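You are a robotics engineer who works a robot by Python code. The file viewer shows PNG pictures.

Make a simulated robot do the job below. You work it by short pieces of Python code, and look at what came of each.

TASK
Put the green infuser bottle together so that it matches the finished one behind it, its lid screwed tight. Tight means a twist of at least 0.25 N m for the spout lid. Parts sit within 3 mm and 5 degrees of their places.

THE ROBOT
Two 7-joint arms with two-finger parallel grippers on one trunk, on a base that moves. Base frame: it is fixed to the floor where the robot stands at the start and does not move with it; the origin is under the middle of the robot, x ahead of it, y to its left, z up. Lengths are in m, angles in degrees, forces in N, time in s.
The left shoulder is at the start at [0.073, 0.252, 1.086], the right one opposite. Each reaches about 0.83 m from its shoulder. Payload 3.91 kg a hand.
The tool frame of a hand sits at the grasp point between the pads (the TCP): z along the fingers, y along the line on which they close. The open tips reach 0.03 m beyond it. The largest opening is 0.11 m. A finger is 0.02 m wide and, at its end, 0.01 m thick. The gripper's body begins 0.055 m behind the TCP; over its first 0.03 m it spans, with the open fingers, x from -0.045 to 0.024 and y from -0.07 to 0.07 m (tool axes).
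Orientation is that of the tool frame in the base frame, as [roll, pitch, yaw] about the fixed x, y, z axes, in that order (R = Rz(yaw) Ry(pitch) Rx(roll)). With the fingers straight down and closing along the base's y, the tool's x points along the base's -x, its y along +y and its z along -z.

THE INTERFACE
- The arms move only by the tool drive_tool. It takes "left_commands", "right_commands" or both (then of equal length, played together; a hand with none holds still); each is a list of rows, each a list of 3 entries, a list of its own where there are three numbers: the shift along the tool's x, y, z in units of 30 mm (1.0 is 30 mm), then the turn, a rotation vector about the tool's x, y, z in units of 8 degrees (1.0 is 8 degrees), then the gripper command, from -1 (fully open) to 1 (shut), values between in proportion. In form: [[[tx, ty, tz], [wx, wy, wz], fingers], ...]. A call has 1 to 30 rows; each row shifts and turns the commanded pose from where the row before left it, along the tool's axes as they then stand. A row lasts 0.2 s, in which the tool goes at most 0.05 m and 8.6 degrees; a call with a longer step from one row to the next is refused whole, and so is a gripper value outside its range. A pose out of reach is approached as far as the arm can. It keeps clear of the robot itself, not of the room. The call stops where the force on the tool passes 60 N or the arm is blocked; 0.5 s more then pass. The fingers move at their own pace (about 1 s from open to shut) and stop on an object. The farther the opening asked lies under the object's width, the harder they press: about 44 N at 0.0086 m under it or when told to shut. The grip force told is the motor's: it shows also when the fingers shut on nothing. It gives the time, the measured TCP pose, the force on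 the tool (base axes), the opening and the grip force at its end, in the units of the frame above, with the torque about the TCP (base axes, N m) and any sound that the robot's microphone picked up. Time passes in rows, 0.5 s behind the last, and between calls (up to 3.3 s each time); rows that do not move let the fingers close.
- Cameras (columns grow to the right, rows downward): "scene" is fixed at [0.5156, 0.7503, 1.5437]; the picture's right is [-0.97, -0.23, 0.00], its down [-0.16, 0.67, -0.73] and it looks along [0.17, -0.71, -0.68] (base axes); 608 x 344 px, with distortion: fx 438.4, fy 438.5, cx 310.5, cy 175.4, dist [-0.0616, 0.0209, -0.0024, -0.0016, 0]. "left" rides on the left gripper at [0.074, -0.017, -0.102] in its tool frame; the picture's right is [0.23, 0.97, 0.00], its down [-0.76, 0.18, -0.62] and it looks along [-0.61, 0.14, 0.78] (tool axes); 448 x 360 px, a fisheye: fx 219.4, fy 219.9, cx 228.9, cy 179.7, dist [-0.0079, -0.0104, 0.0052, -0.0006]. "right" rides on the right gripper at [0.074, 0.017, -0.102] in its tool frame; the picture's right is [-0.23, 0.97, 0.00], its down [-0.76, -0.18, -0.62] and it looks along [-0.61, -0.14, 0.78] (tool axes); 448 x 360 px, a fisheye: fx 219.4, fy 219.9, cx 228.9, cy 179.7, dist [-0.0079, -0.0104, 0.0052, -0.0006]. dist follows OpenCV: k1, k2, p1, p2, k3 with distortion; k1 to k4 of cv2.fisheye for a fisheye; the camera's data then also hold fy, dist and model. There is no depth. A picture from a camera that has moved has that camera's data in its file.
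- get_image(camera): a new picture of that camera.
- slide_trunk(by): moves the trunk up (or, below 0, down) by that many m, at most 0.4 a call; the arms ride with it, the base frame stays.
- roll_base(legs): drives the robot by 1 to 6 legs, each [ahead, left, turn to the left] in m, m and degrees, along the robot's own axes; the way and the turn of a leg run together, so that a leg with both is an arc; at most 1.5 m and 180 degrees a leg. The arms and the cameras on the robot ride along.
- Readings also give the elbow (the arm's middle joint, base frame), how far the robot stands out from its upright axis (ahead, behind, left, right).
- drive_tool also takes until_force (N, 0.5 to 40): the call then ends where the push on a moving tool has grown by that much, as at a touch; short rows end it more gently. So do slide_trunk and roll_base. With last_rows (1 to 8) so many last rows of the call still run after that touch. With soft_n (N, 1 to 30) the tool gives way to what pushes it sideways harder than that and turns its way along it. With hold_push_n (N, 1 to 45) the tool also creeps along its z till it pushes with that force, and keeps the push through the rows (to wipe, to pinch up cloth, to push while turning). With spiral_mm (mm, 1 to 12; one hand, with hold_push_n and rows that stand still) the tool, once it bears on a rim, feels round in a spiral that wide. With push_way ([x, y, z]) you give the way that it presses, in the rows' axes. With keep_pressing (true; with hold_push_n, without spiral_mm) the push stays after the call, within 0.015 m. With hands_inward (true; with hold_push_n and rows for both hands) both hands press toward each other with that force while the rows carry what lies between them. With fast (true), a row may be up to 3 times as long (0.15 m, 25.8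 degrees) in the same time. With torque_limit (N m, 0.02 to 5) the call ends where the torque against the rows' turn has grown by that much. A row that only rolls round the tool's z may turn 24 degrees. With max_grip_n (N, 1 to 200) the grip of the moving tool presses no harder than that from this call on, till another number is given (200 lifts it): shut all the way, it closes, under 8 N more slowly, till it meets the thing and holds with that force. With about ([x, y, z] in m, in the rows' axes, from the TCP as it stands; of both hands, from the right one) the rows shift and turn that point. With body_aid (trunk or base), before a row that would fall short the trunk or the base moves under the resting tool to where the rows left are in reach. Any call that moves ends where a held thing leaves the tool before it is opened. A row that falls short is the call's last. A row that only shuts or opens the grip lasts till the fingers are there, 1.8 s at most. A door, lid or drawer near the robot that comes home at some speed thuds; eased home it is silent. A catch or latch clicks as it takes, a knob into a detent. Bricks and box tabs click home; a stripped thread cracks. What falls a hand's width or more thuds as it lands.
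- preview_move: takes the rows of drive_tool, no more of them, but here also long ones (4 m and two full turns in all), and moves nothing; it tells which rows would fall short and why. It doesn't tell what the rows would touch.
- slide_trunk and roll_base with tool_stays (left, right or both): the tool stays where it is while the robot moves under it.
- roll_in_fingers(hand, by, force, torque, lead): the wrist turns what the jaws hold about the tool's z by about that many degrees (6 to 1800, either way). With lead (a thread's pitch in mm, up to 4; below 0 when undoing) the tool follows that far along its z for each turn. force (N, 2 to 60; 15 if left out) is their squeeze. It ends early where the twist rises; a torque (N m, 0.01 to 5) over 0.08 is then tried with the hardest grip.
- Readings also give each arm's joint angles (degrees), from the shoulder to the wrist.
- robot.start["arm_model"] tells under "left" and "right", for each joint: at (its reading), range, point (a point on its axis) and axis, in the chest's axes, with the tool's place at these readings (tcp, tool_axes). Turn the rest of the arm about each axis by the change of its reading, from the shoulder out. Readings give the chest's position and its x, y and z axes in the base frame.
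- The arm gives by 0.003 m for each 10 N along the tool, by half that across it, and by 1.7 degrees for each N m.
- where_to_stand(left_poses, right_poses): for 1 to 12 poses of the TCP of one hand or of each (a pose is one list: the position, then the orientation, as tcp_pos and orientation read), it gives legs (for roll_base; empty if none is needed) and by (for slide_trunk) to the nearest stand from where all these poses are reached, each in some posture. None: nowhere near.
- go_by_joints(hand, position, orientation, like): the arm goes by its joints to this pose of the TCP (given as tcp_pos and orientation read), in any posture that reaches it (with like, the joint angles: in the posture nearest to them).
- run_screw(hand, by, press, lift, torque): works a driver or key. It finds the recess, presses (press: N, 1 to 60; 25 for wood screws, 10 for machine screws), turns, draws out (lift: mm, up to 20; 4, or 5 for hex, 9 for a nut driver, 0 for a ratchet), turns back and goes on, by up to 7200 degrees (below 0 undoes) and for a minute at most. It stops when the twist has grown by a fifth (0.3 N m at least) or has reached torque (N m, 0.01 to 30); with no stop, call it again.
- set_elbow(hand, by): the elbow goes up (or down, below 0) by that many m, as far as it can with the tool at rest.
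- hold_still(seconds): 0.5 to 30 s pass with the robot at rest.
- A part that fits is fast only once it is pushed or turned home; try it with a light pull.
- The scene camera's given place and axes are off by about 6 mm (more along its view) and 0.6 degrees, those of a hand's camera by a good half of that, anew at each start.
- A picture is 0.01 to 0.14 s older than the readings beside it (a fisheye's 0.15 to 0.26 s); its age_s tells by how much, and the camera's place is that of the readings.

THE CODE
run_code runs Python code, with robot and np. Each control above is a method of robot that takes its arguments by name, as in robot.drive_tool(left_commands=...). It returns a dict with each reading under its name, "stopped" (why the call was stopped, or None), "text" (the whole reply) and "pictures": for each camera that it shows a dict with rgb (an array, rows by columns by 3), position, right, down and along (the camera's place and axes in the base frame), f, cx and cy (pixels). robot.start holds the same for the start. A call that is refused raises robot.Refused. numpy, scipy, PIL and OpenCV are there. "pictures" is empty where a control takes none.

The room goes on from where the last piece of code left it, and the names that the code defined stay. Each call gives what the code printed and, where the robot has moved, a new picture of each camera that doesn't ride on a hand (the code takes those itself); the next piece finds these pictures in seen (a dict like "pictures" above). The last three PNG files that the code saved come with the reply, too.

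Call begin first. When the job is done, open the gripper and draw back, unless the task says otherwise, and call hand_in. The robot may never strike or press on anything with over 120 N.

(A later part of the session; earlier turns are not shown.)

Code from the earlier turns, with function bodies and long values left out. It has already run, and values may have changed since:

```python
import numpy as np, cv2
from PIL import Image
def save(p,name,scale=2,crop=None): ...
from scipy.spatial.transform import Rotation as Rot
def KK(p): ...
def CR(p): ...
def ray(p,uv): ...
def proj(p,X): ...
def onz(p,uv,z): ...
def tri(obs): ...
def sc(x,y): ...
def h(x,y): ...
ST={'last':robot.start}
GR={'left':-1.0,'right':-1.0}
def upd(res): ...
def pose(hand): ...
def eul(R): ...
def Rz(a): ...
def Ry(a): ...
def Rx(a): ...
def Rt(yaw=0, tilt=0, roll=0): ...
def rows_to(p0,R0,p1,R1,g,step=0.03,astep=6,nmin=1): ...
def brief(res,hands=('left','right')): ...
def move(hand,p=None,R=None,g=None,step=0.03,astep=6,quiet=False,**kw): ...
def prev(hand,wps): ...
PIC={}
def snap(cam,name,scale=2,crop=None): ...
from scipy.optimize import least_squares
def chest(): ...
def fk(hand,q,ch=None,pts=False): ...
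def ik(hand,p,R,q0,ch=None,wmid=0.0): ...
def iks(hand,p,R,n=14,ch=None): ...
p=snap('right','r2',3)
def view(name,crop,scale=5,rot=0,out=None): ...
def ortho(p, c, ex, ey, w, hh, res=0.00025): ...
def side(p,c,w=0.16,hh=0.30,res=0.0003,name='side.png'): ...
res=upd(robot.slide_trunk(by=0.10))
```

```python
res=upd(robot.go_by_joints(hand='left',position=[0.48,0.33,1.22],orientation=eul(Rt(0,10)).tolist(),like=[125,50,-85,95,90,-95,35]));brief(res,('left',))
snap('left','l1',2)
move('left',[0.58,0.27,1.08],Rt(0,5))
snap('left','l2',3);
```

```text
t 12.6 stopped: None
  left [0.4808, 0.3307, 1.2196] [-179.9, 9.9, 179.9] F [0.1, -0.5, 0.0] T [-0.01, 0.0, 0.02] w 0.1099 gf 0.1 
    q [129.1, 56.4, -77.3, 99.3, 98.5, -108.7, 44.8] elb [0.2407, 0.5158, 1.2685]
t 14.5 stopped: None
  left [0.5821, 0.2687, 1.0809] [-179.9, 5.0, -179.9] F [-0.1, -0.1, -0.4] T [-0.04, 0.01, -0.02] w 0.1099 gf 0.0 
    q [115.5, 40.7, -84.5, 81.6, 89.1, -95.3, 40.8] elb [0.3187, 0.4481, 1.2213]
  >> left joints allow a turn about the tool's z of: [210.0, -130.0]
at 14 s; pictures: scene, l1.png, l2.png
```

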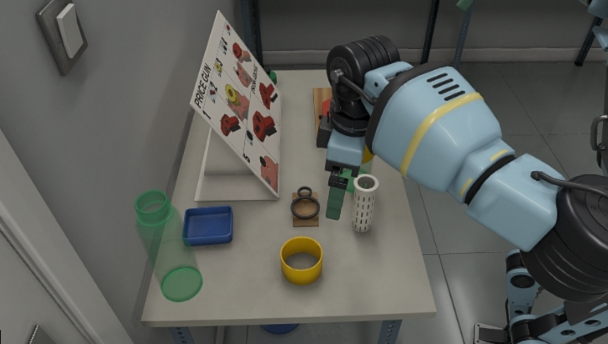

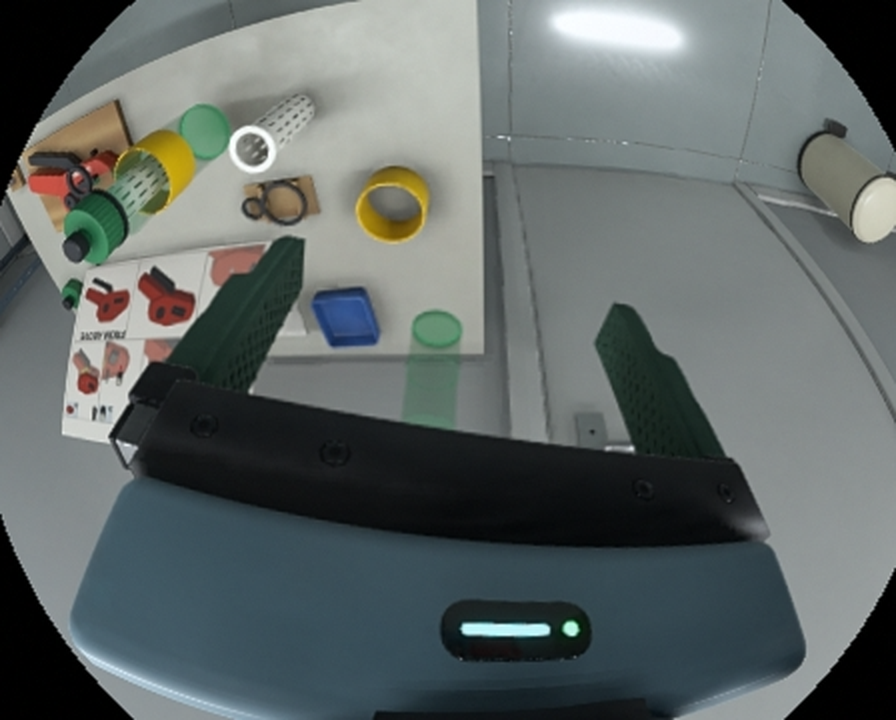

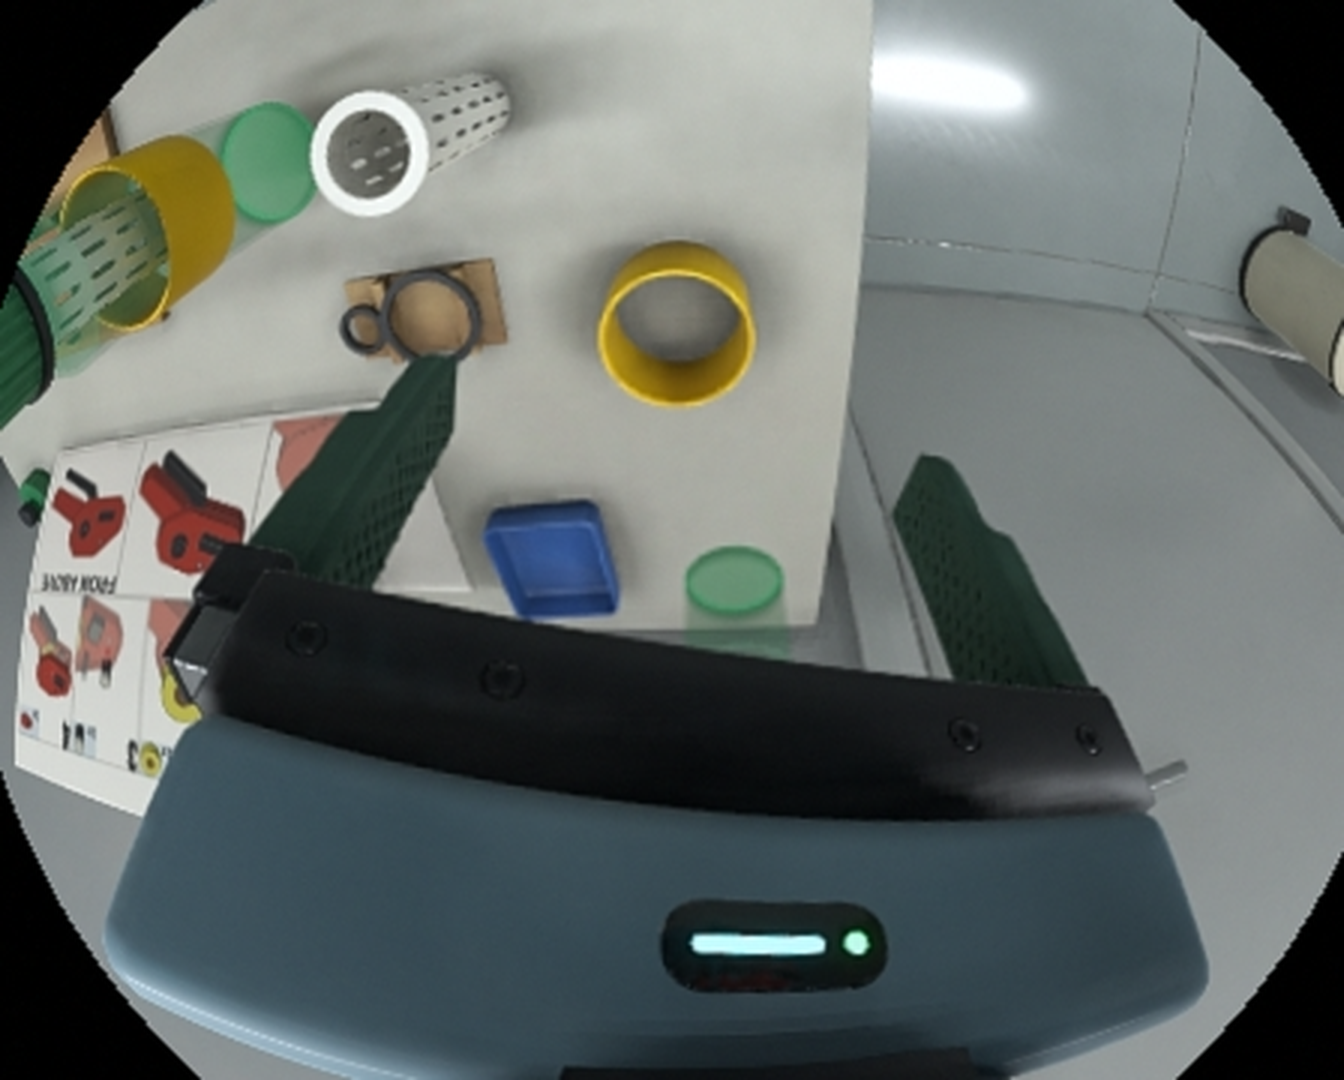

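```python
move('left',[0.63,0.28,1.0],Rt(0,0,0))
snap('left','c0')
for i,a in enumerate([-60,-110,-55,60,120,180]):
    move('left',[0.63,0.28,1.0],Rt(0,0,a),astep=8,quiet=True)
    robot.hold_still(seconds=0.5)
    snap('left','c%d'%(i+1))
    print(a,pose('left')[0],ST['last']['left_joint angles'])
def sheet(names,out,cols=3,scale=1):
    ims=[PIC[n]['rgb'] for n in names]
    while len(ims)%cols: ims.append(ims[0]*0)
    im=np.vstack([np.hstack(ims[i:i+cols]) for i in range(0,len(ims),cols)])
    Image.fromarray(im).resize((int(im.shape[1]*scale),int(im.shape[0]*scale)),Image.LANCZOS).save(out)
import os
for i in range(7): os.remove('c%d.png'%i)
sheet(['c0','c1','c2','c4','c5','c6'],'sh.png',3,1.4)
```

```text
t 15.8 stopped: None
  left [0.6258, 0.2807, 0.9973] [179.7, 0.1, -179.9] F [-0.4, 0.1, -0.1] T [0.02, 0.03, -0.02] w 0.1099 gf 0.1 
    q [109.0, 32.3, -87.7, 61.8, 87.8, -90.8, 29.5] elb [0.3456, 0.4045, 1.1848]
  >> left joints allow a turn about the tool's z of: [200.0, -140.0]
-60 [0.6331 0.281  1.0021] [109.3, 31.2, -87.6, 59.2, 88.2, -91.0, 87.9]
-110 [0.6287 0.2787 1.    ] [109.0, 31.9, -86.8, 61.1, 87.7, -91.3, 139.2]
-55 [0.6296 0.2803 1.001 ] [108.8, 31.9, -86.4, 61.0, 87.1, -91.6, 83.8]
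60 [0.6313 0.2807 0.9992] [108.8, 31.7, -86.8, 60.1, 87.8, -90.9, -31.4]
120 [0.627  0.2808 0.998 ] [109.4, 32.1, -88.7, 61.1, 88.9, -90.3, -91.0]
180 [0.6313 0.2794 1.0026] [109.9, 31.3, -88.5, 60.0, 88.6, -90.5, -151.3]
at 32 s; pictures: scene, sh.png
```

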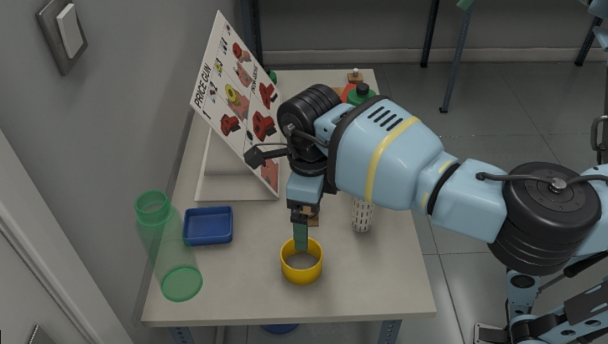

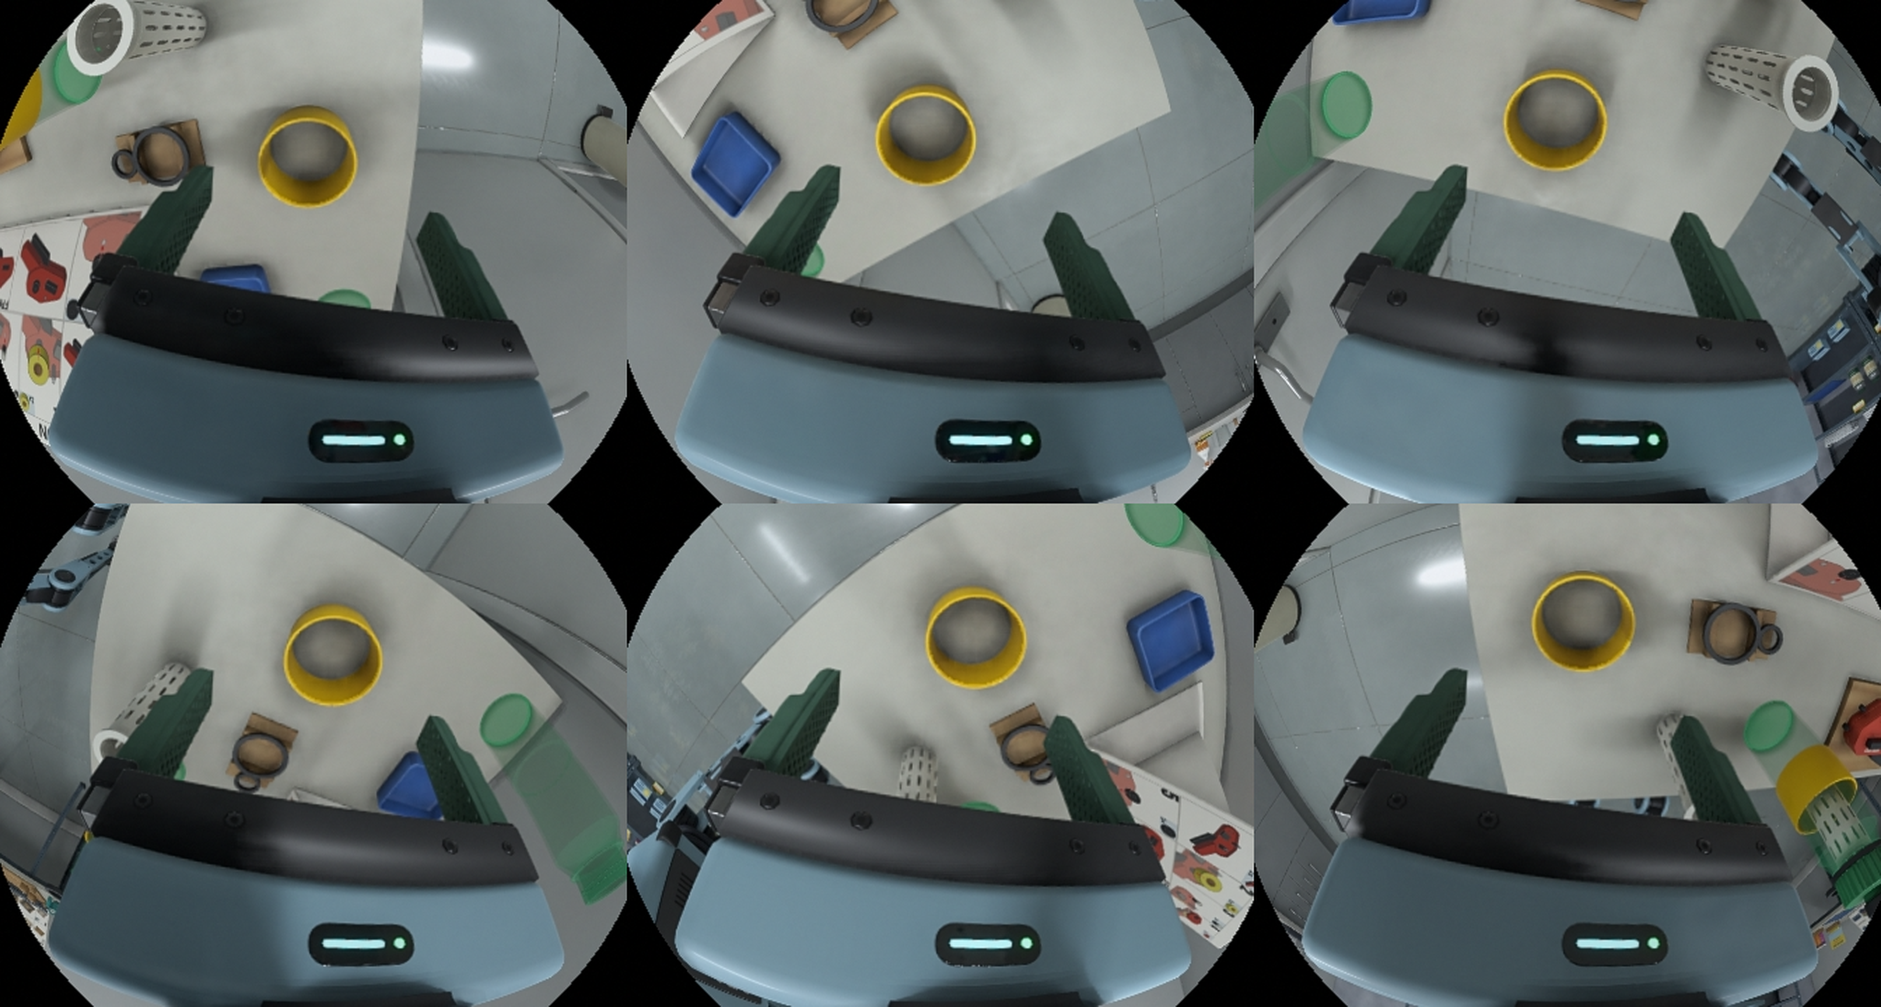

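```python
from scipy.ndimage import map_coordinates, gaussian_filter
from scipy.spatial import ConvexHull
CAL={'left':np.zeros(6),'right':np.zeros(6),'scene':np.zeros(6)}
def cor(p,c,dp=None):
    R=CR(p);q=dict(p);q['position']=np.array(p['position'])+R@c[:3]+(0 if dp is None else dp)
    R2=R@Rot.from_rotvec(c[3:]).as_matrix();q['right'],q['down'],q['along']=R2.T;return q
def chan(p,kind):
    im=p['rgb'].astype(float);r,g,b=im[...,0],im[...,1],im[...,2];s=r+g+b+30
    return {'yellow':((r+g)/2-b)/s*300,'green':(g-(r+b)/2)/s*600,'white':(r+g+b)/3,'dark':-(r+g+b)/3}[kind]
def circ(c,r,n=60,ax=None):
    a=np.linspace(0,2*np.pi,n,endpoint=False);e1,e2=np.array([1.,0,0]),np.array([0,1.,0])
    if ax is not None:
        ax=np.array(ax)/np.linalg.norm(ax);e1=e1-ax*(e1@ax);e1/=np.linalg.norm(e1);e2=np.cross(ax,e1)
    return np.array(c)+r*(np.cos(a)[:,None]*e1+np.sin(a)[:,None]*e2)
def edges(C,uv,rng=4,thr=3):
    # closed curve uv; find strongest falling edge outward
    t=np.roll(uv,-1,0)-np.roll(uv,1,0);n=np.c_[t[:,1],-t[:,0]];n/=np.linalg.norm(n,axis=1)[:,None]+1e-9
    if ((uv-uv.mean(0))*n).sum()<0:n=-n
    s=np.arange(-rng,rng+.01,.1);P=uv[:,None]+s[None,:,None]*n[:,None]
    f=lambda P:map_coordinates(C,[P[...,1],P[...,0]],order=3,mode='nearest')
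    g=f(P-n[:,None]*.6)-f(P+n[:,None]*.6);k=g.argmax(1)
    ok=(g.max(1)>thr)&(k>0)&(k<len(s)-1)&(uv[:,0]>3)&(uv[:,1]>3)&(uv[:,0]<C.shape[1]-4)&(uv[:,1]<C.shape[0]-4)
    return uv+s[k][:,None]*n,n,ok
def sleeve_contour(p,guess):
    C=chan(p,'yellow');m=(C>45).astype(np.uint8)
    cs,_=cv2.findContours(m,cv2.RETR_EXTERNAL,cv2.CHAIN_APPROX_NONE);g=proj(p,guess)
    c=min([c for c in cs if len(c)>40],key=lambda c:np.linalg.norm(c[:,0].mean(0)-g))[:,0].astype(float)
    c=gaussian_filter(c,(2,0),mode='wrap')[::3]
    e,n,ok=edges(C,c,2.5);return e[ok]
def polyd(pts,poly):
    # signed distance to convex polygon
    H=ConvexHull(poly);return (pts@H.equations[:,:2].T+H.equations[:,2]).max(1)
def cyl_sil(p,x,y,z0,z1,r): return proj(p,np.vstack([circ([x,y,z0],r,90),circ([x,y,z1],r,90)]))
names=['l0','l1','l2']+['c%d'%i for i in range(7)]
SC={n:sleeve_contour(PIC[n],[0.6445,0.27,0.86]) for n in names}
discs={'body':([0.8515,0.3637,0.834],0.037,'green',['l1','l2','c2','c4']),'ref':([0.5845,0.0144,0.834],0.037,'green',['l0','l1','c6']),'bask':([0.5497,0.1402,0.9576],0.024,'white',['l1','l2','c2'])}
DE={}
for k,(c,r_,kind,ns) in discs.items():
    for n in ns:
        uv=proj(PIC[n],circ(c,r_,50));C=chan(PIC[n],kind)
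        e,nn,ok=edges(C,uv,6);el=cv2.fitEllipse(e[ok].astype(np.float32))
        uv=uv+(np.array(el[0])-uv.mean(0));e,nn,ok=edges(C,uv,3);DE[k,n]=e[ok]
def resid(x,per=False):
    cal=x[:6]*[1e-3,1e-3,1e-3,.01,.01,.01];out=[]
    dp=x[23:].reshape(-1,3)*1e-3
    P={n:cor(PIC[n],cal,dp[i]) for i,n in enumerate(names)}
    for n in names: out.append(polyd(SC[n],cyl_sil(P[n],*x[6:11])))
    for j,k in enumerate(discs):
        y=x[11+4*j:15+4*j]
        for n in discs[k][3]: out.append(polyd(DE[k,n],proj(P[n],circ(y[:3],y[3],90)))*0.6)
    if per:return out
    return np.r_[np.concatenate(out),x[:3]/3,x[3:6]/0.6,x[23:]/0.8*1.0]
x0=np.r_[np.zeros(6),0.6445,0.27,0.83,0.88,0.04,np.concatenate([np.r_[v[0],v[1]] for v in discs.values()]),np.zeros(3*len(names))]
s=least_squares(resid,x0,loss='soft_l1',f_scale=0.4,x_scale=np.r_[np.ones(6),np.ones(17)*1e-3,np.ones(3*len(names))],max_nfev=30)
print(s.x[:6]);print('sleeve',s.x[6:11]);print(s.x[11:23].reshape(3,4));print(s.x[23:].reshape(-1,3));print([round(float(np.std(o)),2) for o in resid(s.x,True)])
CAL['left']=s.x[:6]*[1e-3,1e-3,1e-3,.01,.01,.01]
for n in names[2:]:
    tp,tR=PIC[n]['tcp'];print(n,tp,tR.T@(PIC[n]['position']-tp))
```

```text
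[-1.7447  0.8633  3.7306  0.3973  0.6565  0.5289]
sleeve [0.6487 0.2756 0.8235 0.863  0.0399]
[[0.8589 0.3676 0.8233 0.0384]
 [0.59   0.0183 0.8252 0.0385]
 [0.552  0.1477 0.9563 0.0234]]
[[ 2.3922 -0.0015  0.255 ]
 [ 1.8927 -1.5273  0.3416]
 [-0.8231  0.8386  1.1667]
 [-0.0733 -0.8249 -1.2598]
 [-0.5908  0.1089 -0.0537]
 [ 0.3826  0.6841 -0.0077]
 [-0.5664  0.4132 -0.3141]
 [-0.4056 -0.2036 -0.5768]
 [ 0.0018  0.1583 -0.223 ]
 [ 0.8808 -0.9087  2.0329]]
[0.47, 0.43, 0.51, 0.6, 0.54, 0.63, 0.53, 0.59, 0.76, 0.7, 0.11, 0.14, 0.07, 0.09, 0.12, 0.18, 0.15, 0.12, 0.1, 1.05]
l2 [0.5821 0.2687 1.0809] [ 0.0747 -0.0176 -0.1011]
c0 [0.6258 0.2807 0.9973] [ 0.0736 -0.0163 -0.1028]
c1 [0.6331 0.281  1.0021] [ 0.0753 -0.0164 -0.1018]
c2 [0.6287 0.2787 1.    ] [ 0.0736 -0.0169 -0.1017]
c3 [0.6296 0.2803 1.001 ] [ 0.0748 -0.0163 -0.1019]
c4 [0.6313 0.2807 0.9992] [ 0.0744 -0.0182 -0.1019]
c5 [0.627  0.2808 0.998 ] [ 0.0739 -0.0172 -0.1027]
c6 [0.6313 0.2794 1.0026] [ 0.0741 -0.0179 -0.1007]
at 32 s; pictures: none, as the robot has not moved
```

```python
def overlay(p,curves=(),pts=(),crop=None,scale=8,center=None,half=45):
    if crop is None:
        cx,cy=np.round(center).astype(int);H,W=p['rgb'].shape[:2];cx=int(np.clip(cx,half,W-half));cy=int(np.clip(cy,half,H-half));crop=(cx-half,cy-half,cx+half,cy+half)
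    x0,y0,x1,y1=crop;im=cv2.resize(p['rgb'][y0:y1,x0:x1],None,fx=scale,fy=scale,interpolation=cv2.INTER_CUBIC)
    T=lambda uv:((np.array(uv)-[x0,y0]+.5)*scale-.5)
    cols=[(255,0,0),(0,0,255),(255,0,255),(0,255,255),(255,128,0)]
    for i,c in enumerate(curves):
        for u in T(proj(p,c)): cv2.circle(im,(int(round(u[0])),int(round(u[1]))),1,cols[i%5],-1)
    for e in pts:
        for u in T(e): cv2.circle(im,(int(round(u[0])),int(round(u[1]))),2,(0,255,0),-1)
    return im
x=s.x;ims=[]
for n in ['l2','c0','c4','c6']:
    P=cor(PIC[n],CAL['left'],x[23:].reshape(-1,3)[names.index(n)]*1e-3)
    ims.append(overlay(P,[circ([x[6],x[7],x[8]],x[10]),circ([x[6],x[7],x[9]],x[10])],[SC[n]],center=SC[n].mean(0),scale=6))
Image.fromarray(np.vstack([np.hstack(ims[:2]),np.hstack(ims[2:])])).save('o.png')
```

```text
at 32 s; pictures: o.png
```

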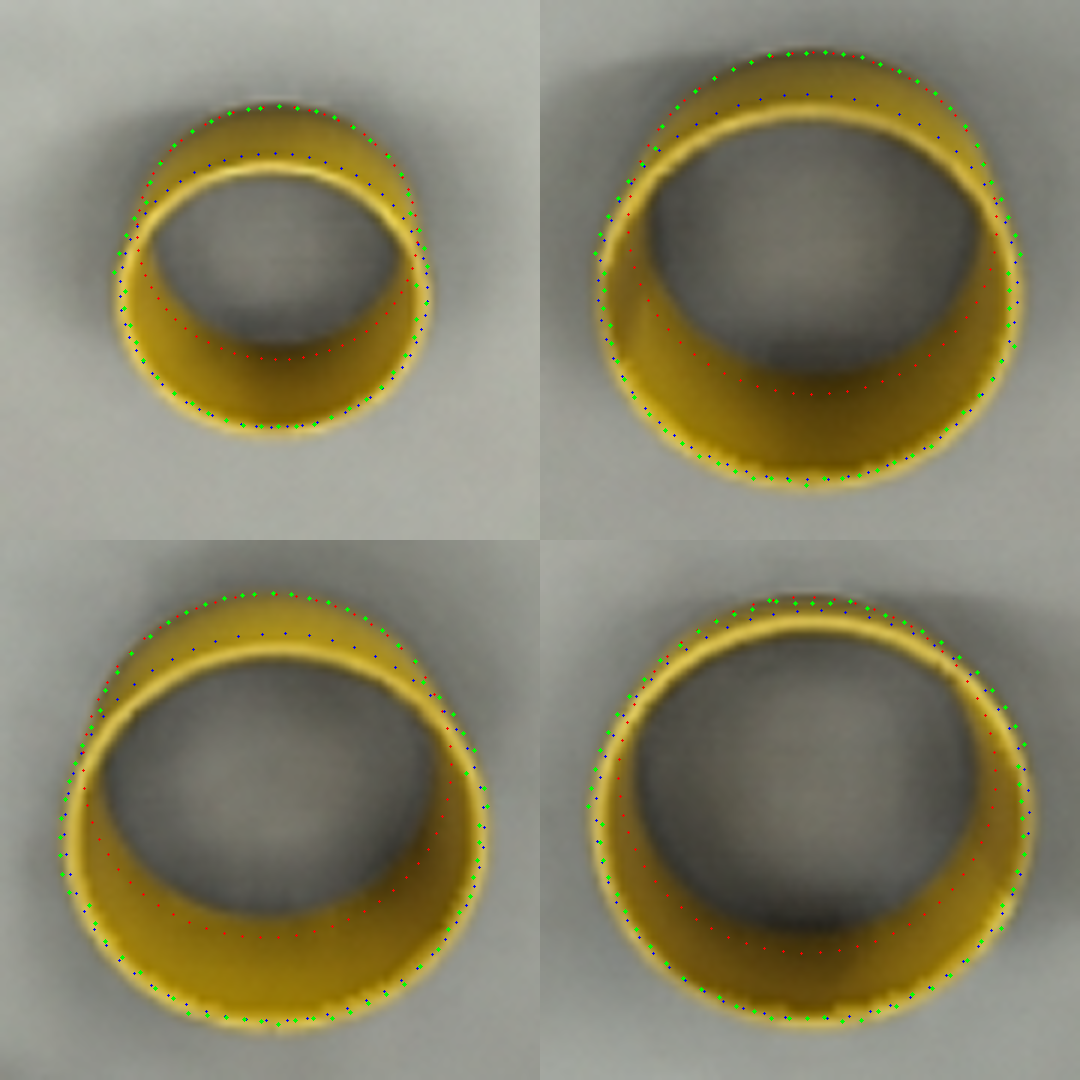

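```python
def ridge(C,uv,rng=3,w=1.6,thr=3):
    t=np.roll(uv,-1,0)-np.roll(uv,1,0);n=np.c_[t[:,1],-t[:,0]];n/=np.linalg.norm(n,axis=1)[:,None]+1e-9
    s=np.arange(-rng,rng+.01,.1);P=uv[:,None]+s[None,:,None]*n[:,None]
    f=lambda P:map_coordinates(C,[P[...,1],P[...,0]],order=3,mode='nearest')
    g=f(P)-(f(P-n[:,None]*w)+f(P+n[:,None]*w))/2;k=g.argmax(1)
    ok=(g.max(1)>thr)&(k>0)&(k<len(s)-1)
    return (uv+s[k][:,None]*n)[ok]
RG={}
for i,n in enumerate(names):
    P=cor(PIC[n],CAL['left'],x[23:].reshape(-1,3)[i]*1e-3)
    RG[n]=ridge(PIC[n]['rgb'][...,0].astype(float),proj(P,circ([x[6],x[7],0.868],0.0388)))
discs['bask']=([0.552,0.1477,0.9563],0.0234,'white',['l1','l2'])
def resid(x,per=False):
    cal=x[:6]*[1e-3,1e-3,1e-3,.01,.01,.01];out=[]
    dp=x[23:].reshape(-1,3)*1e-3
    P={n:cor(PIC[n],cal,dp[i]) for i,n in enumerate(names)}
    for n in names: out.append(polyd(RG[n],proj(P[n],circ([x[6],x[7],x[9]],x[10],120))))
    for j,k in enumerate(discs):
        y=x[11+4*j:15+4*j]
        for n in discs[k][3]: out.append(polyd(DE[k,n],proj(P[n],circ(y[:3],y[3],90)))*0.6)
    if per:return out
    return np.r_[np.concatenate(out),x[:3]/3,x[3:6]/0.6,x[23:]/0.6*1.0]
s=least_squares(resid,x,loss='soft_l1',f_scale=0.4,x_scale=np.r_[np.ones(6),np.ones(17)*1e-3,np.ones(3*len(names))],max_nfev=30)
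print(s.x[:6]);print('sleeve',s.x[6:11]);print(s.x[11:23].reshape(3,4));print(s.x[23:].reshape(-1,3));print([round(float(np.std(o)),2) for o in resid(s.x,True)])
CAL['left']=s.x[:6]*[1e-3,1e-3,1e-3,.01,.01,.01]
```

```text
[-1.6636 -0.1806  0.0558 -0.1286  0.6178  0.3545]
sleeve [0.6493 0.2757 0.7373 0.8663 0.039 ]
[[0.8638 0.3694 0.8205 0.0392]
 [0.5901 0.0151 0.823  0.039 ]
 [0.5521 0.1447 0.9512 0.0241]]
[[-0.0342  0.0523 -0.1021]
 [ 0.1486 -0.6249  0.2408]
 [-0.4229  1.1925 -0.0196]
 [ 0.1601 -0.7148 -0.3625]
 [-0.2007  0.0661 -0.2538]
 [ 0.2695  0.2589  0.3119]
 [-0.1659  0.3567 -0.197 ]
 [-0.0815 -0.2736 -0.0338]
 [-0.0492  0.1779  0.1832]
 [ 0.5455 -1.3387  0.235 ]]
[0.16, 0.16, 0.1, 0.28, 0.11, 0.15, 0.14, 0.15, 0.18, 0.17, 0.1, 0.13, 0.07, 0.1, 0.14, 0.14, 0.13, 0.07, 0.07]
at 32 s; pictures: none, as the robot has not moved
```

```python
CMD={'left':None,'right':None}
def cpose(hand): return CMD[hand] if CMD[hand] is not None else pose(hand)
def move(hand,p=None,R=None,g=None,step=0.03,astep=6,quiet=False,nmin=1,**kw):
    p0,R0=cpose(hand)
    p1=p0 if p is None else np.array(p,float); R1=R0 if R is None else R
    if g is not None: GR[hand]=g
    rows=rows_to(p0,R0,p1,R1,GR[hand],step,astep,nmin)
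    for i in range(0,len(rows),30):
        res=upd(robot.drive_tool(**{hand+'_commands':rows[i:i+30]},**kw))
        if res['stopped']: break
    err=pose(hand)[0]-p1
    CMD[hand]=None if (res['stopped'] or np.linalg.norm(err)>0.008 or any(k in kw for k in('hold_push_n','soft_n'))) else (p1,R1)
    if not quiet or res['stopped']: brief(res,(hand,));print('  err mm',np.round(err*1000,1))
    return res
def snap(cam,name,scale=2,crop=None,show=True):
    p=robot.get_image(camera=cam)['pictures'][cam]
    if cam!='scene': p['tcp']=pose(cam);p['cmd']=CMD[cam]
    p['cam']=cam;PIC[name]=p
    if show: save(p,name+'.png',scale,crop)
    return p
def C_(name):
    p=PIC[name];cam=p.get('cam',{'l':'left','c':'left','r':'right','S':'scene'}.get(name[0]));return cor(p,CAL[cam])
CMD['left']=(np.array([0.6324,0.2791,1.0015]),Rt(0,0,180))
move('left',[0.62,0.29,1.03],Rt(0,0,90),astep=8,quiet=True)
move('left',[0.60,0.30,1.05],Rt(0,0,0),astep=8)
move('left',[0.60,0.30,1.02],Rt(0,45,0));snap('left','l3',show=False)
move('left',[0.74,0.34,1.07],Rt(15,58,0));snap('left','l4',3)
side(C_('l4'),[0.861,0.368,0.95]);
```

```text
t 37.6 stopped: None
  left [0.6003, 0.299, 1.0494] [179.8, 0.0, 180.0] F [0.0, 0.9, -0.4] T [-0.02, -0.01, 0.0] w 0.1099 gf 0.1 
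    q [113.0, 38.6, -86.4, 70.7, 90.1, -95.8, 32.2] elb [0.3248, 0.4368, 1.2101]
  >> left joints allow a turn about the tool's z of: [200.0, -140.0]
  err mm [ 0.3 -1.  -0.6]
t 39.6 stopped: None
  left [0.6005, 0.3003, 1.0194] [179.7, 45.3, 179.8] F [0.2, 0.2, -1.0] T [0.01, 0.03, -0.01] w 0.1099 gf 0.1 
    q [103.5, 58.0, -88.0, 108.7, 46.2, -61.5, 61.9] elb [0.2463, 0.5166, 1.1684]
  >> left joints allow a turn about the tool's z of: [260.0, -200.0]
  err mm [ 0.5  0.3 -0.6]
t 41.3 stopped: None
  left [0.7376, 0.3398, 1.0709] [179.9, 58.0, -164.8] F [0.5, 0.6, -0.3] T [-0.03, 0.02, 0.0] w 0.1099 gf 0.1 
    q [106.3, 41.7, -86.5, 77.3, 35.6, -57.4, 66.7] elb [0.3159, 0.4508, 1.176]
  >> left joints allow a turn about the tool's z of: [270.0, -190.0]
  err mm [-2.4 -0.2  0.9]
at 41 s; pictures: scene, l4.png, side.png
```

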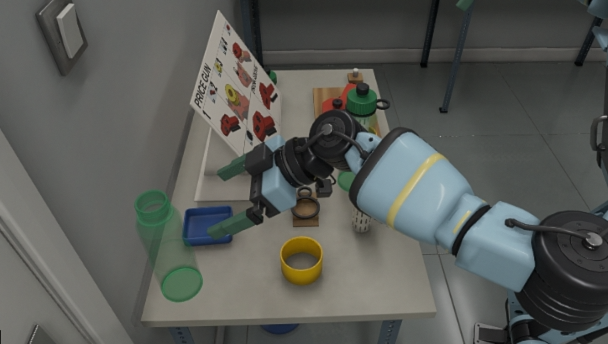

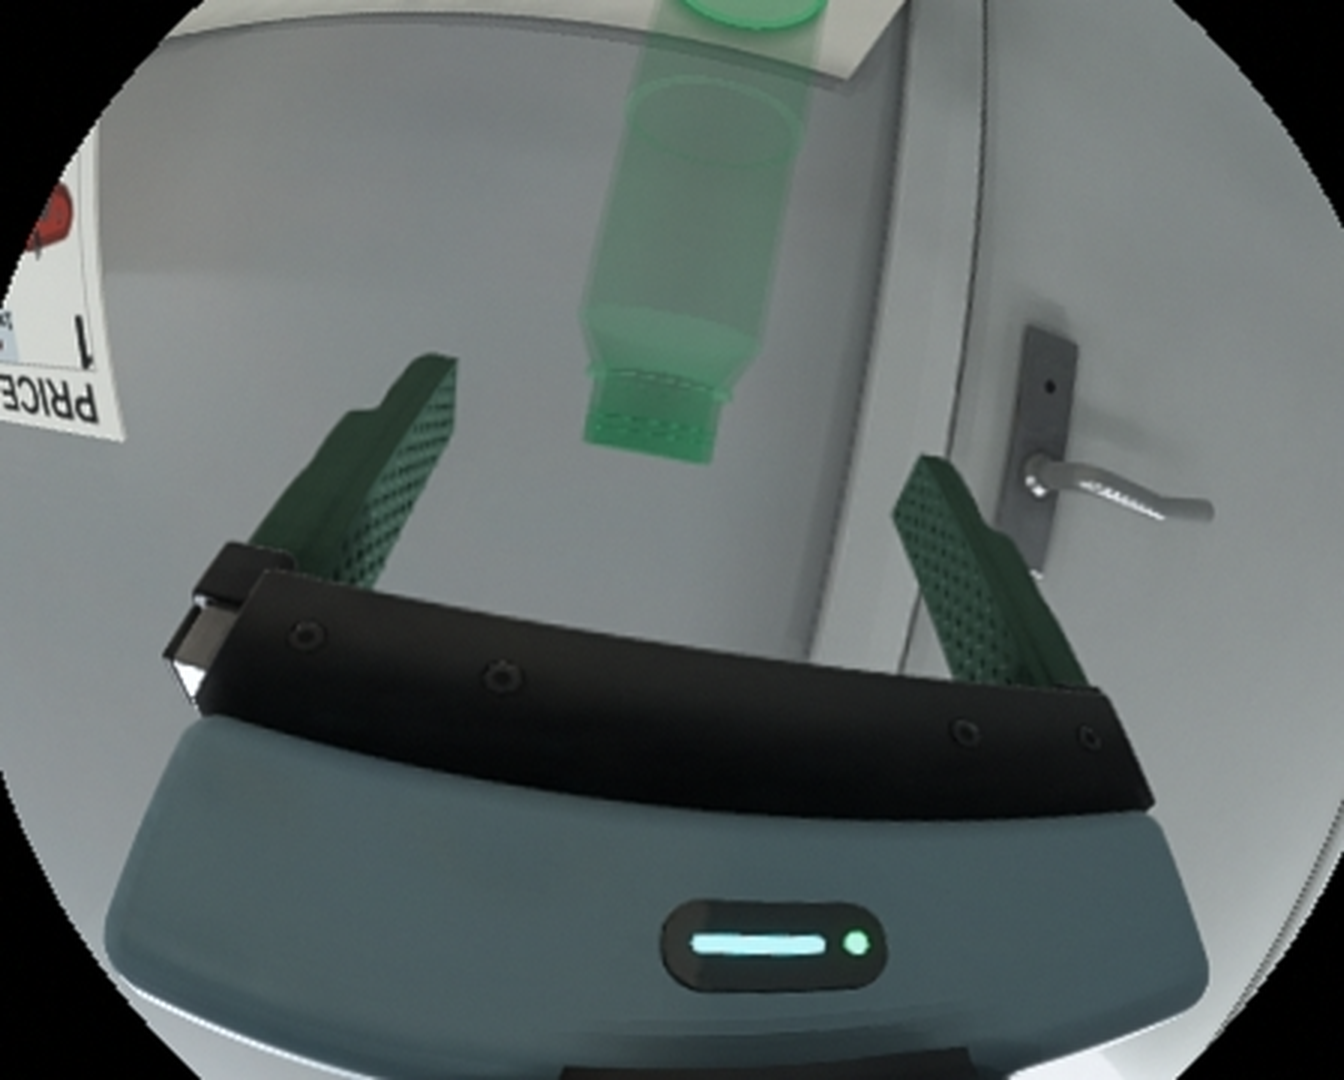

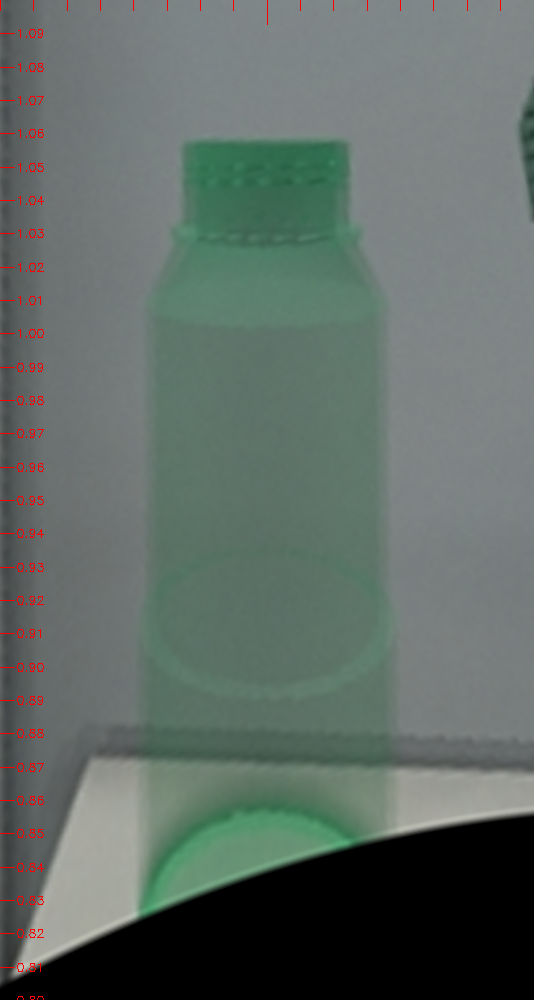

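```python
move('left',[0.74,0.34,1.05],Rt(15,35,0),quiet=True);snap('left','l5',show=False)
move('left',[0.62,0.30,1.02],Rt(-45,45,0),quiet=True);snap('left','l6',3)
move('left',[0.56,0.26,1.05],Rt(-70,60,0));snap('left','l7',3)
side(C_('l7'),[0.59,0.015,0.95]);
```

```text
t 46.7 stopped: None
  left [0.5592, 0.2609, 1.0515] [179.6, 60.0, 109.7] F [0.5, -0.4, -0.4] T [0.05, -0.01, 0.02] w 0.1099 gf 0.1 
    q [86.0, 61.9, -64.3, 92.7, 125.5, -52.8, -57.1] elb [0.217, 0.5344, 1.1303]
  >> left joints allow a turn about the tool's z of: [120.0, -250.0]
  err mm [-0.8  0.9  1.5]
at 47 s; pictures: scene, l6.png, l7.png, side.png
```

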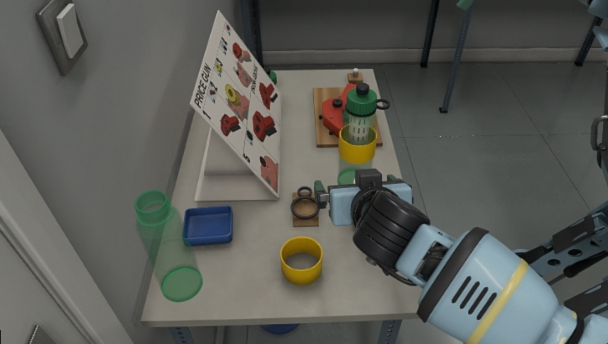

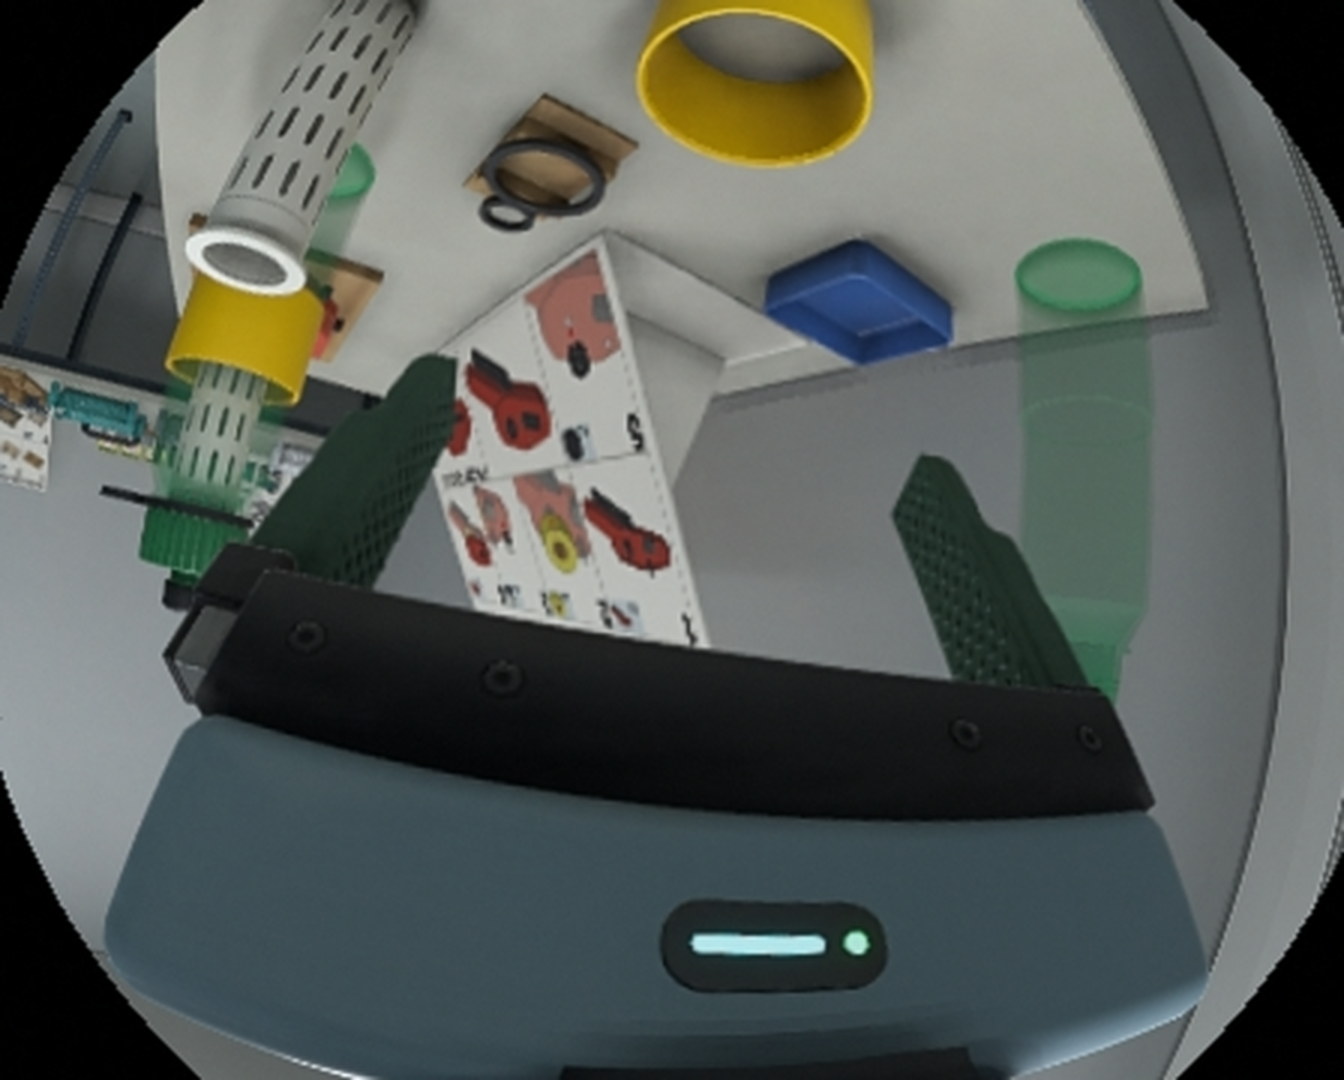

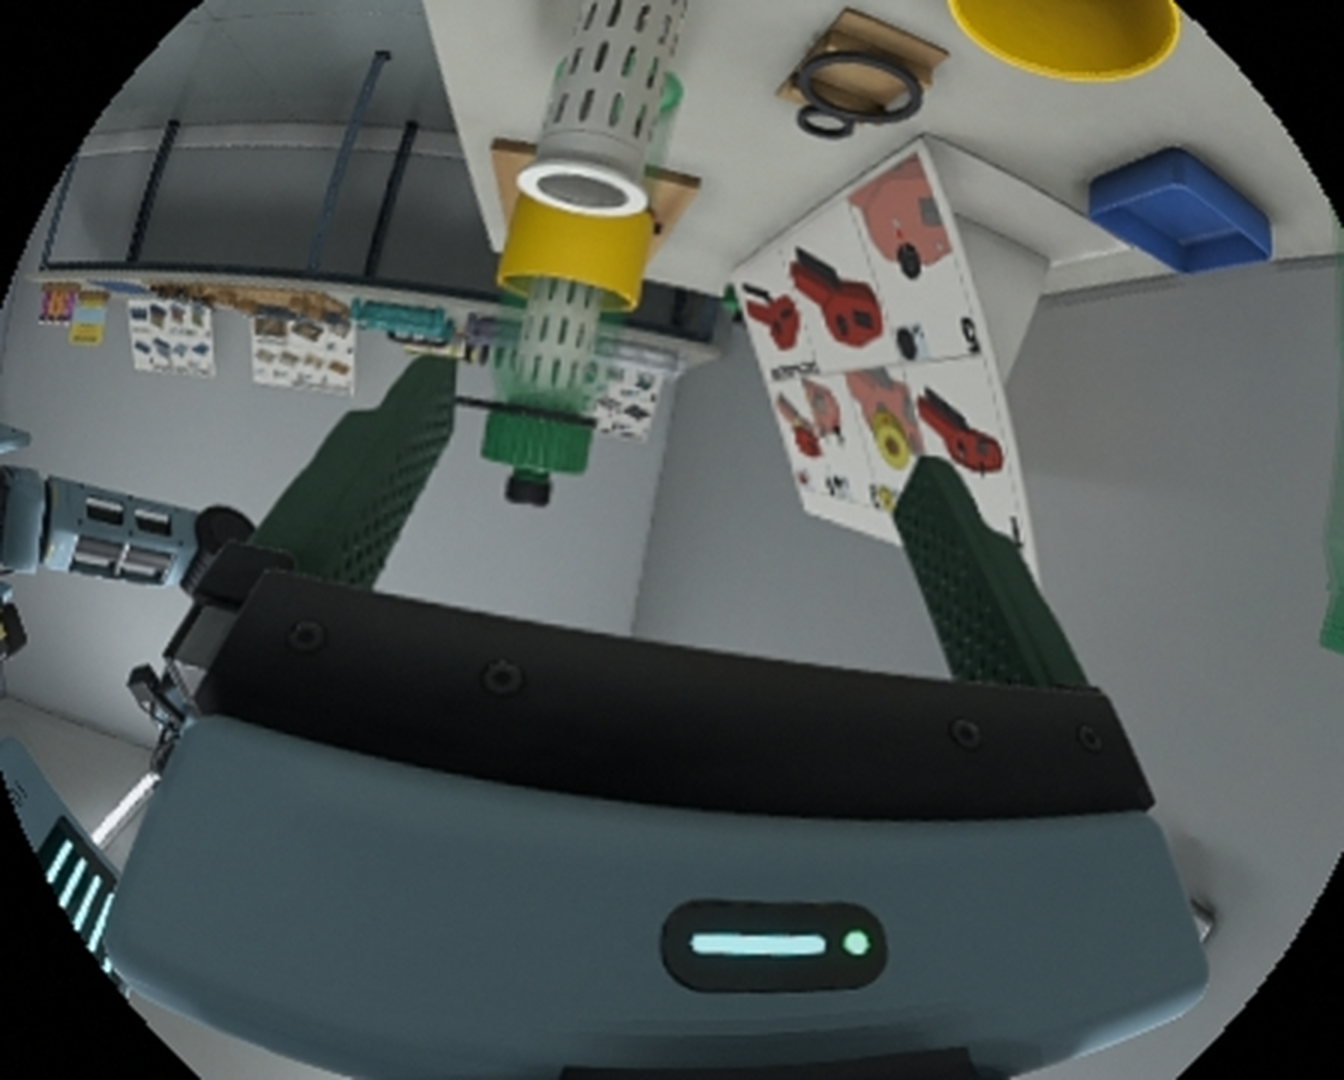

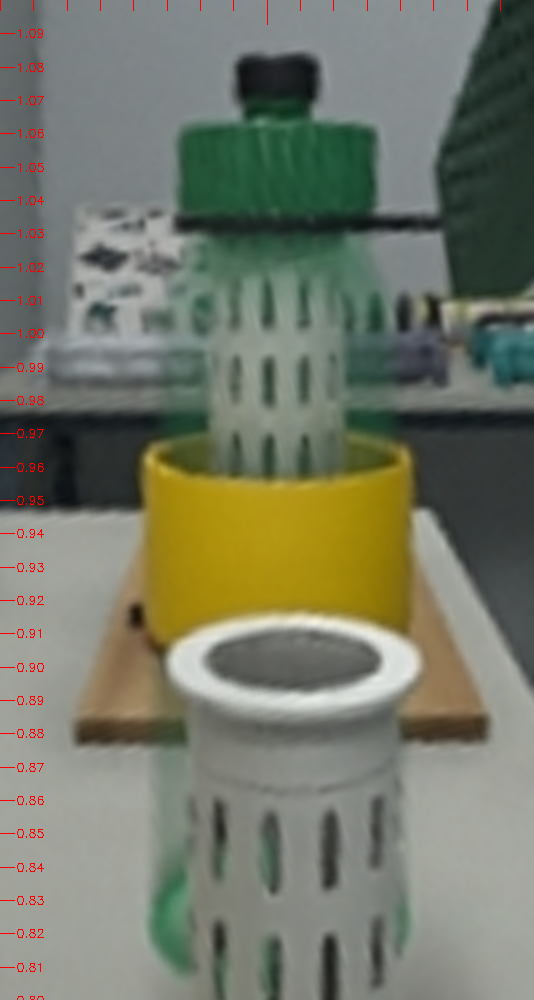

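```python
def extract(p,c,r,mode,rng=3,n=50,ax=None):
    uv=proj(p,circ(c,r,n,ax));H,W=p['rgb'].shape[:2]
    if mode=='yrim': e=ridge(p['rgb'][...,0].astype(float),uv,rng)
    elif mode=='ring':
        sz=np.linalg.norm(uv.max(0)-uv.min(0))/1.41
        e=ridge(-p['rgb'].astype(float).mean(2),uv,rng,max(2,sz*0.09),8)
    else:
        e,nn,ok=edges(chan(p,mode),uv,rng);e=e[ok]
    return e[(e[:,0]>3)&(e[:,1]>3)&(e[:,0]<W-4)&(e[:,1]<H-4)]
print(tri([(C_('l2'),(430/3,317/3)),(C_('l6'),(544/3,177/3)),(C_('l7'),(860/3,88/3)),(C_('c0'),(161/1.4,155/1.4))]))
FE={'sleeve':[[0.6493,0.2757,0.868,0.0388],'yrim',['l0','l1','l2','l6','l7']+['c%d'%i for i in range(7)]],
 'body':[[0.861,0.368,0.824,0.0385],'green',['l1','l2','c2','c4','l3','l5','l6']],
 'ref':[[0.589,0.016,0.824,0.0385],'green',['l0','l1','c6']],
 'bask':[[0.552,0.146,0.953,0.024],'white',['l1','l2','l6','l7']],
 'ring':[[0.675,0.146,0.848,0.028],'ring',['l1','l2','c0','c4','c6','l6','l7']]}
def showfe(FE,OB,P):
    ims=[]
    for k,(y,mode,ns) in FE.items():
        for n in ns:
            ims.append(overlay(P[n],[circ(y[:3],y[3])],[OB[k,n]],center=proj(P[n],y[:3]),scale=2,half=48));cv2.putText(ims[-1],n,(2,12),0,0.5,(255,255,255))
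    while len(ims)%8: ims.append(ims[0]*0)
    Image.fromarray(np.vstack([np.hstack(ims[i:i+8]) for i in range(0,len(ims),8)])).save('o.png')
def BA(FE,cam,iters=(4,2.5),free=True,sp=0.6):
    ns=sorted({n for v in FE.values() for n in v[2]});sc_=np.array([1e-3]*3+[.01]*3);K=list(FE)
    x=np.r_[CAL[cam]/sc_,np.concatenate([FE[k][0] for k in K])*1000,np.zeros(3*len(ns))];m=6+4*len(K);c0=CAL[cam].copy()
    def cams(x): return {n:cor(PIC[n],x[:6]*sc_ if free else c0,x[m+3*i:m+3*i+3]*1e-3) for i,n in enumerate(ns)}
    for rng in iters:
        P=cams(x);OB={(k,n):extract(P[n],FE[k][0][:3],FE[k][0][3],FE[k][1],rng) for k in K for n in FE[k][2]}
        def f(x,per=False):
            P=cams(x);out={}
            for j,k in enumerate(K):
                y=x[6+4*j:10+4*j]/1000;cc=circ(y[:3],y[3],72)
                for n in FE[k][2]: out[k,n]=polyd(OB[k,n],proj(P[n],cc))
            if per:return out
            return np.r_[np.concatenate(list(out.values()))*0.7,x[:3]/3,x[3:6]/0.6,x[m:]/sp]
        s=least_squares(f,x,loss='soft_l1',f_scale=0.3,max_nfev=25);x=s.x
        for j,k in enumerate(K): FE[k][0]=x[6+4*j:10+4*j]/1000
    if free: CAL[cam]=x[:6]*sc_
    print('cal',x[:6])
    for k in K: print(k,FE[k][0],[round(float(np.median(np.abs(f(x,True)[k,n]))),2) for n in FE[k][2]])
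    print({n:np.round(x[m+3*i:m+3*i+3],1).tolist() for i,n in enumerate(ns)})
    showfe(FE,OB,cams(x))
BA(FE,'left',(5,3,2))
```

```text
(array([0.6727, 0.1358, 0.8414]), [array([ 0.5, -0.2]), array([-0.1,  0.1]), array([ 0.4, -0.1]), array([-0.9,  0.1])])
cal [-1.473   2.1855 -2.6314 -0.2161  0.467   0.8077]
sleeve [0.6489 0.2757 0.8713 0.0388] [0.11, 0.21, 0.1, 0.34, 0.12, 0.14, 0.1, 0.13, 0.12, 0.2, 0.09, 0.22]
body [0.8598 0.3666 0.829  0.0386] [0.3, 0.12, 0.18, 0.21, 0.5, 0.1, 0.44]
ref [0.5882 0.0162 0.8286 0.0389] [0.11, 0.11, 0.12]
bask [0.5517 0.1439 0.9526 0.0243] [0.16, 0.1, 0.32, 0.11]
ring [0.6757 0.1349 0.8387 0.0291] [0.29, 0.49, 0.74, 0.27, 0.49, 0.39, 0.4]
{'c0': [-0.0, -1.0, -0.0], 'c1': [-0.3, 0.0, -0.1], 'c2': [0.1, 0.6, 0.5], 'c3': [-0.2, 0.3, -0.1], 'c4': [-0.4, -0.8, -0.1], 'c5': [-0.5, 0.1, 0.1], 'c6': [0.1, -1.2, 1.1], 'l0': [0.1, 0.1, -0.0], 'l1': [0.4, -1.2, 0.2], 'l2': [-0.5, 1.0, 0.0], 'l3': [-0.1, -0.2, -5.3], 'l5': [3.2, 0.0, 5.5], 'l6': [1.2, -0.1, -0.9], 'l7': [0.2, 0.3, -0.4]}
at 47 s; pictures: o.png
```

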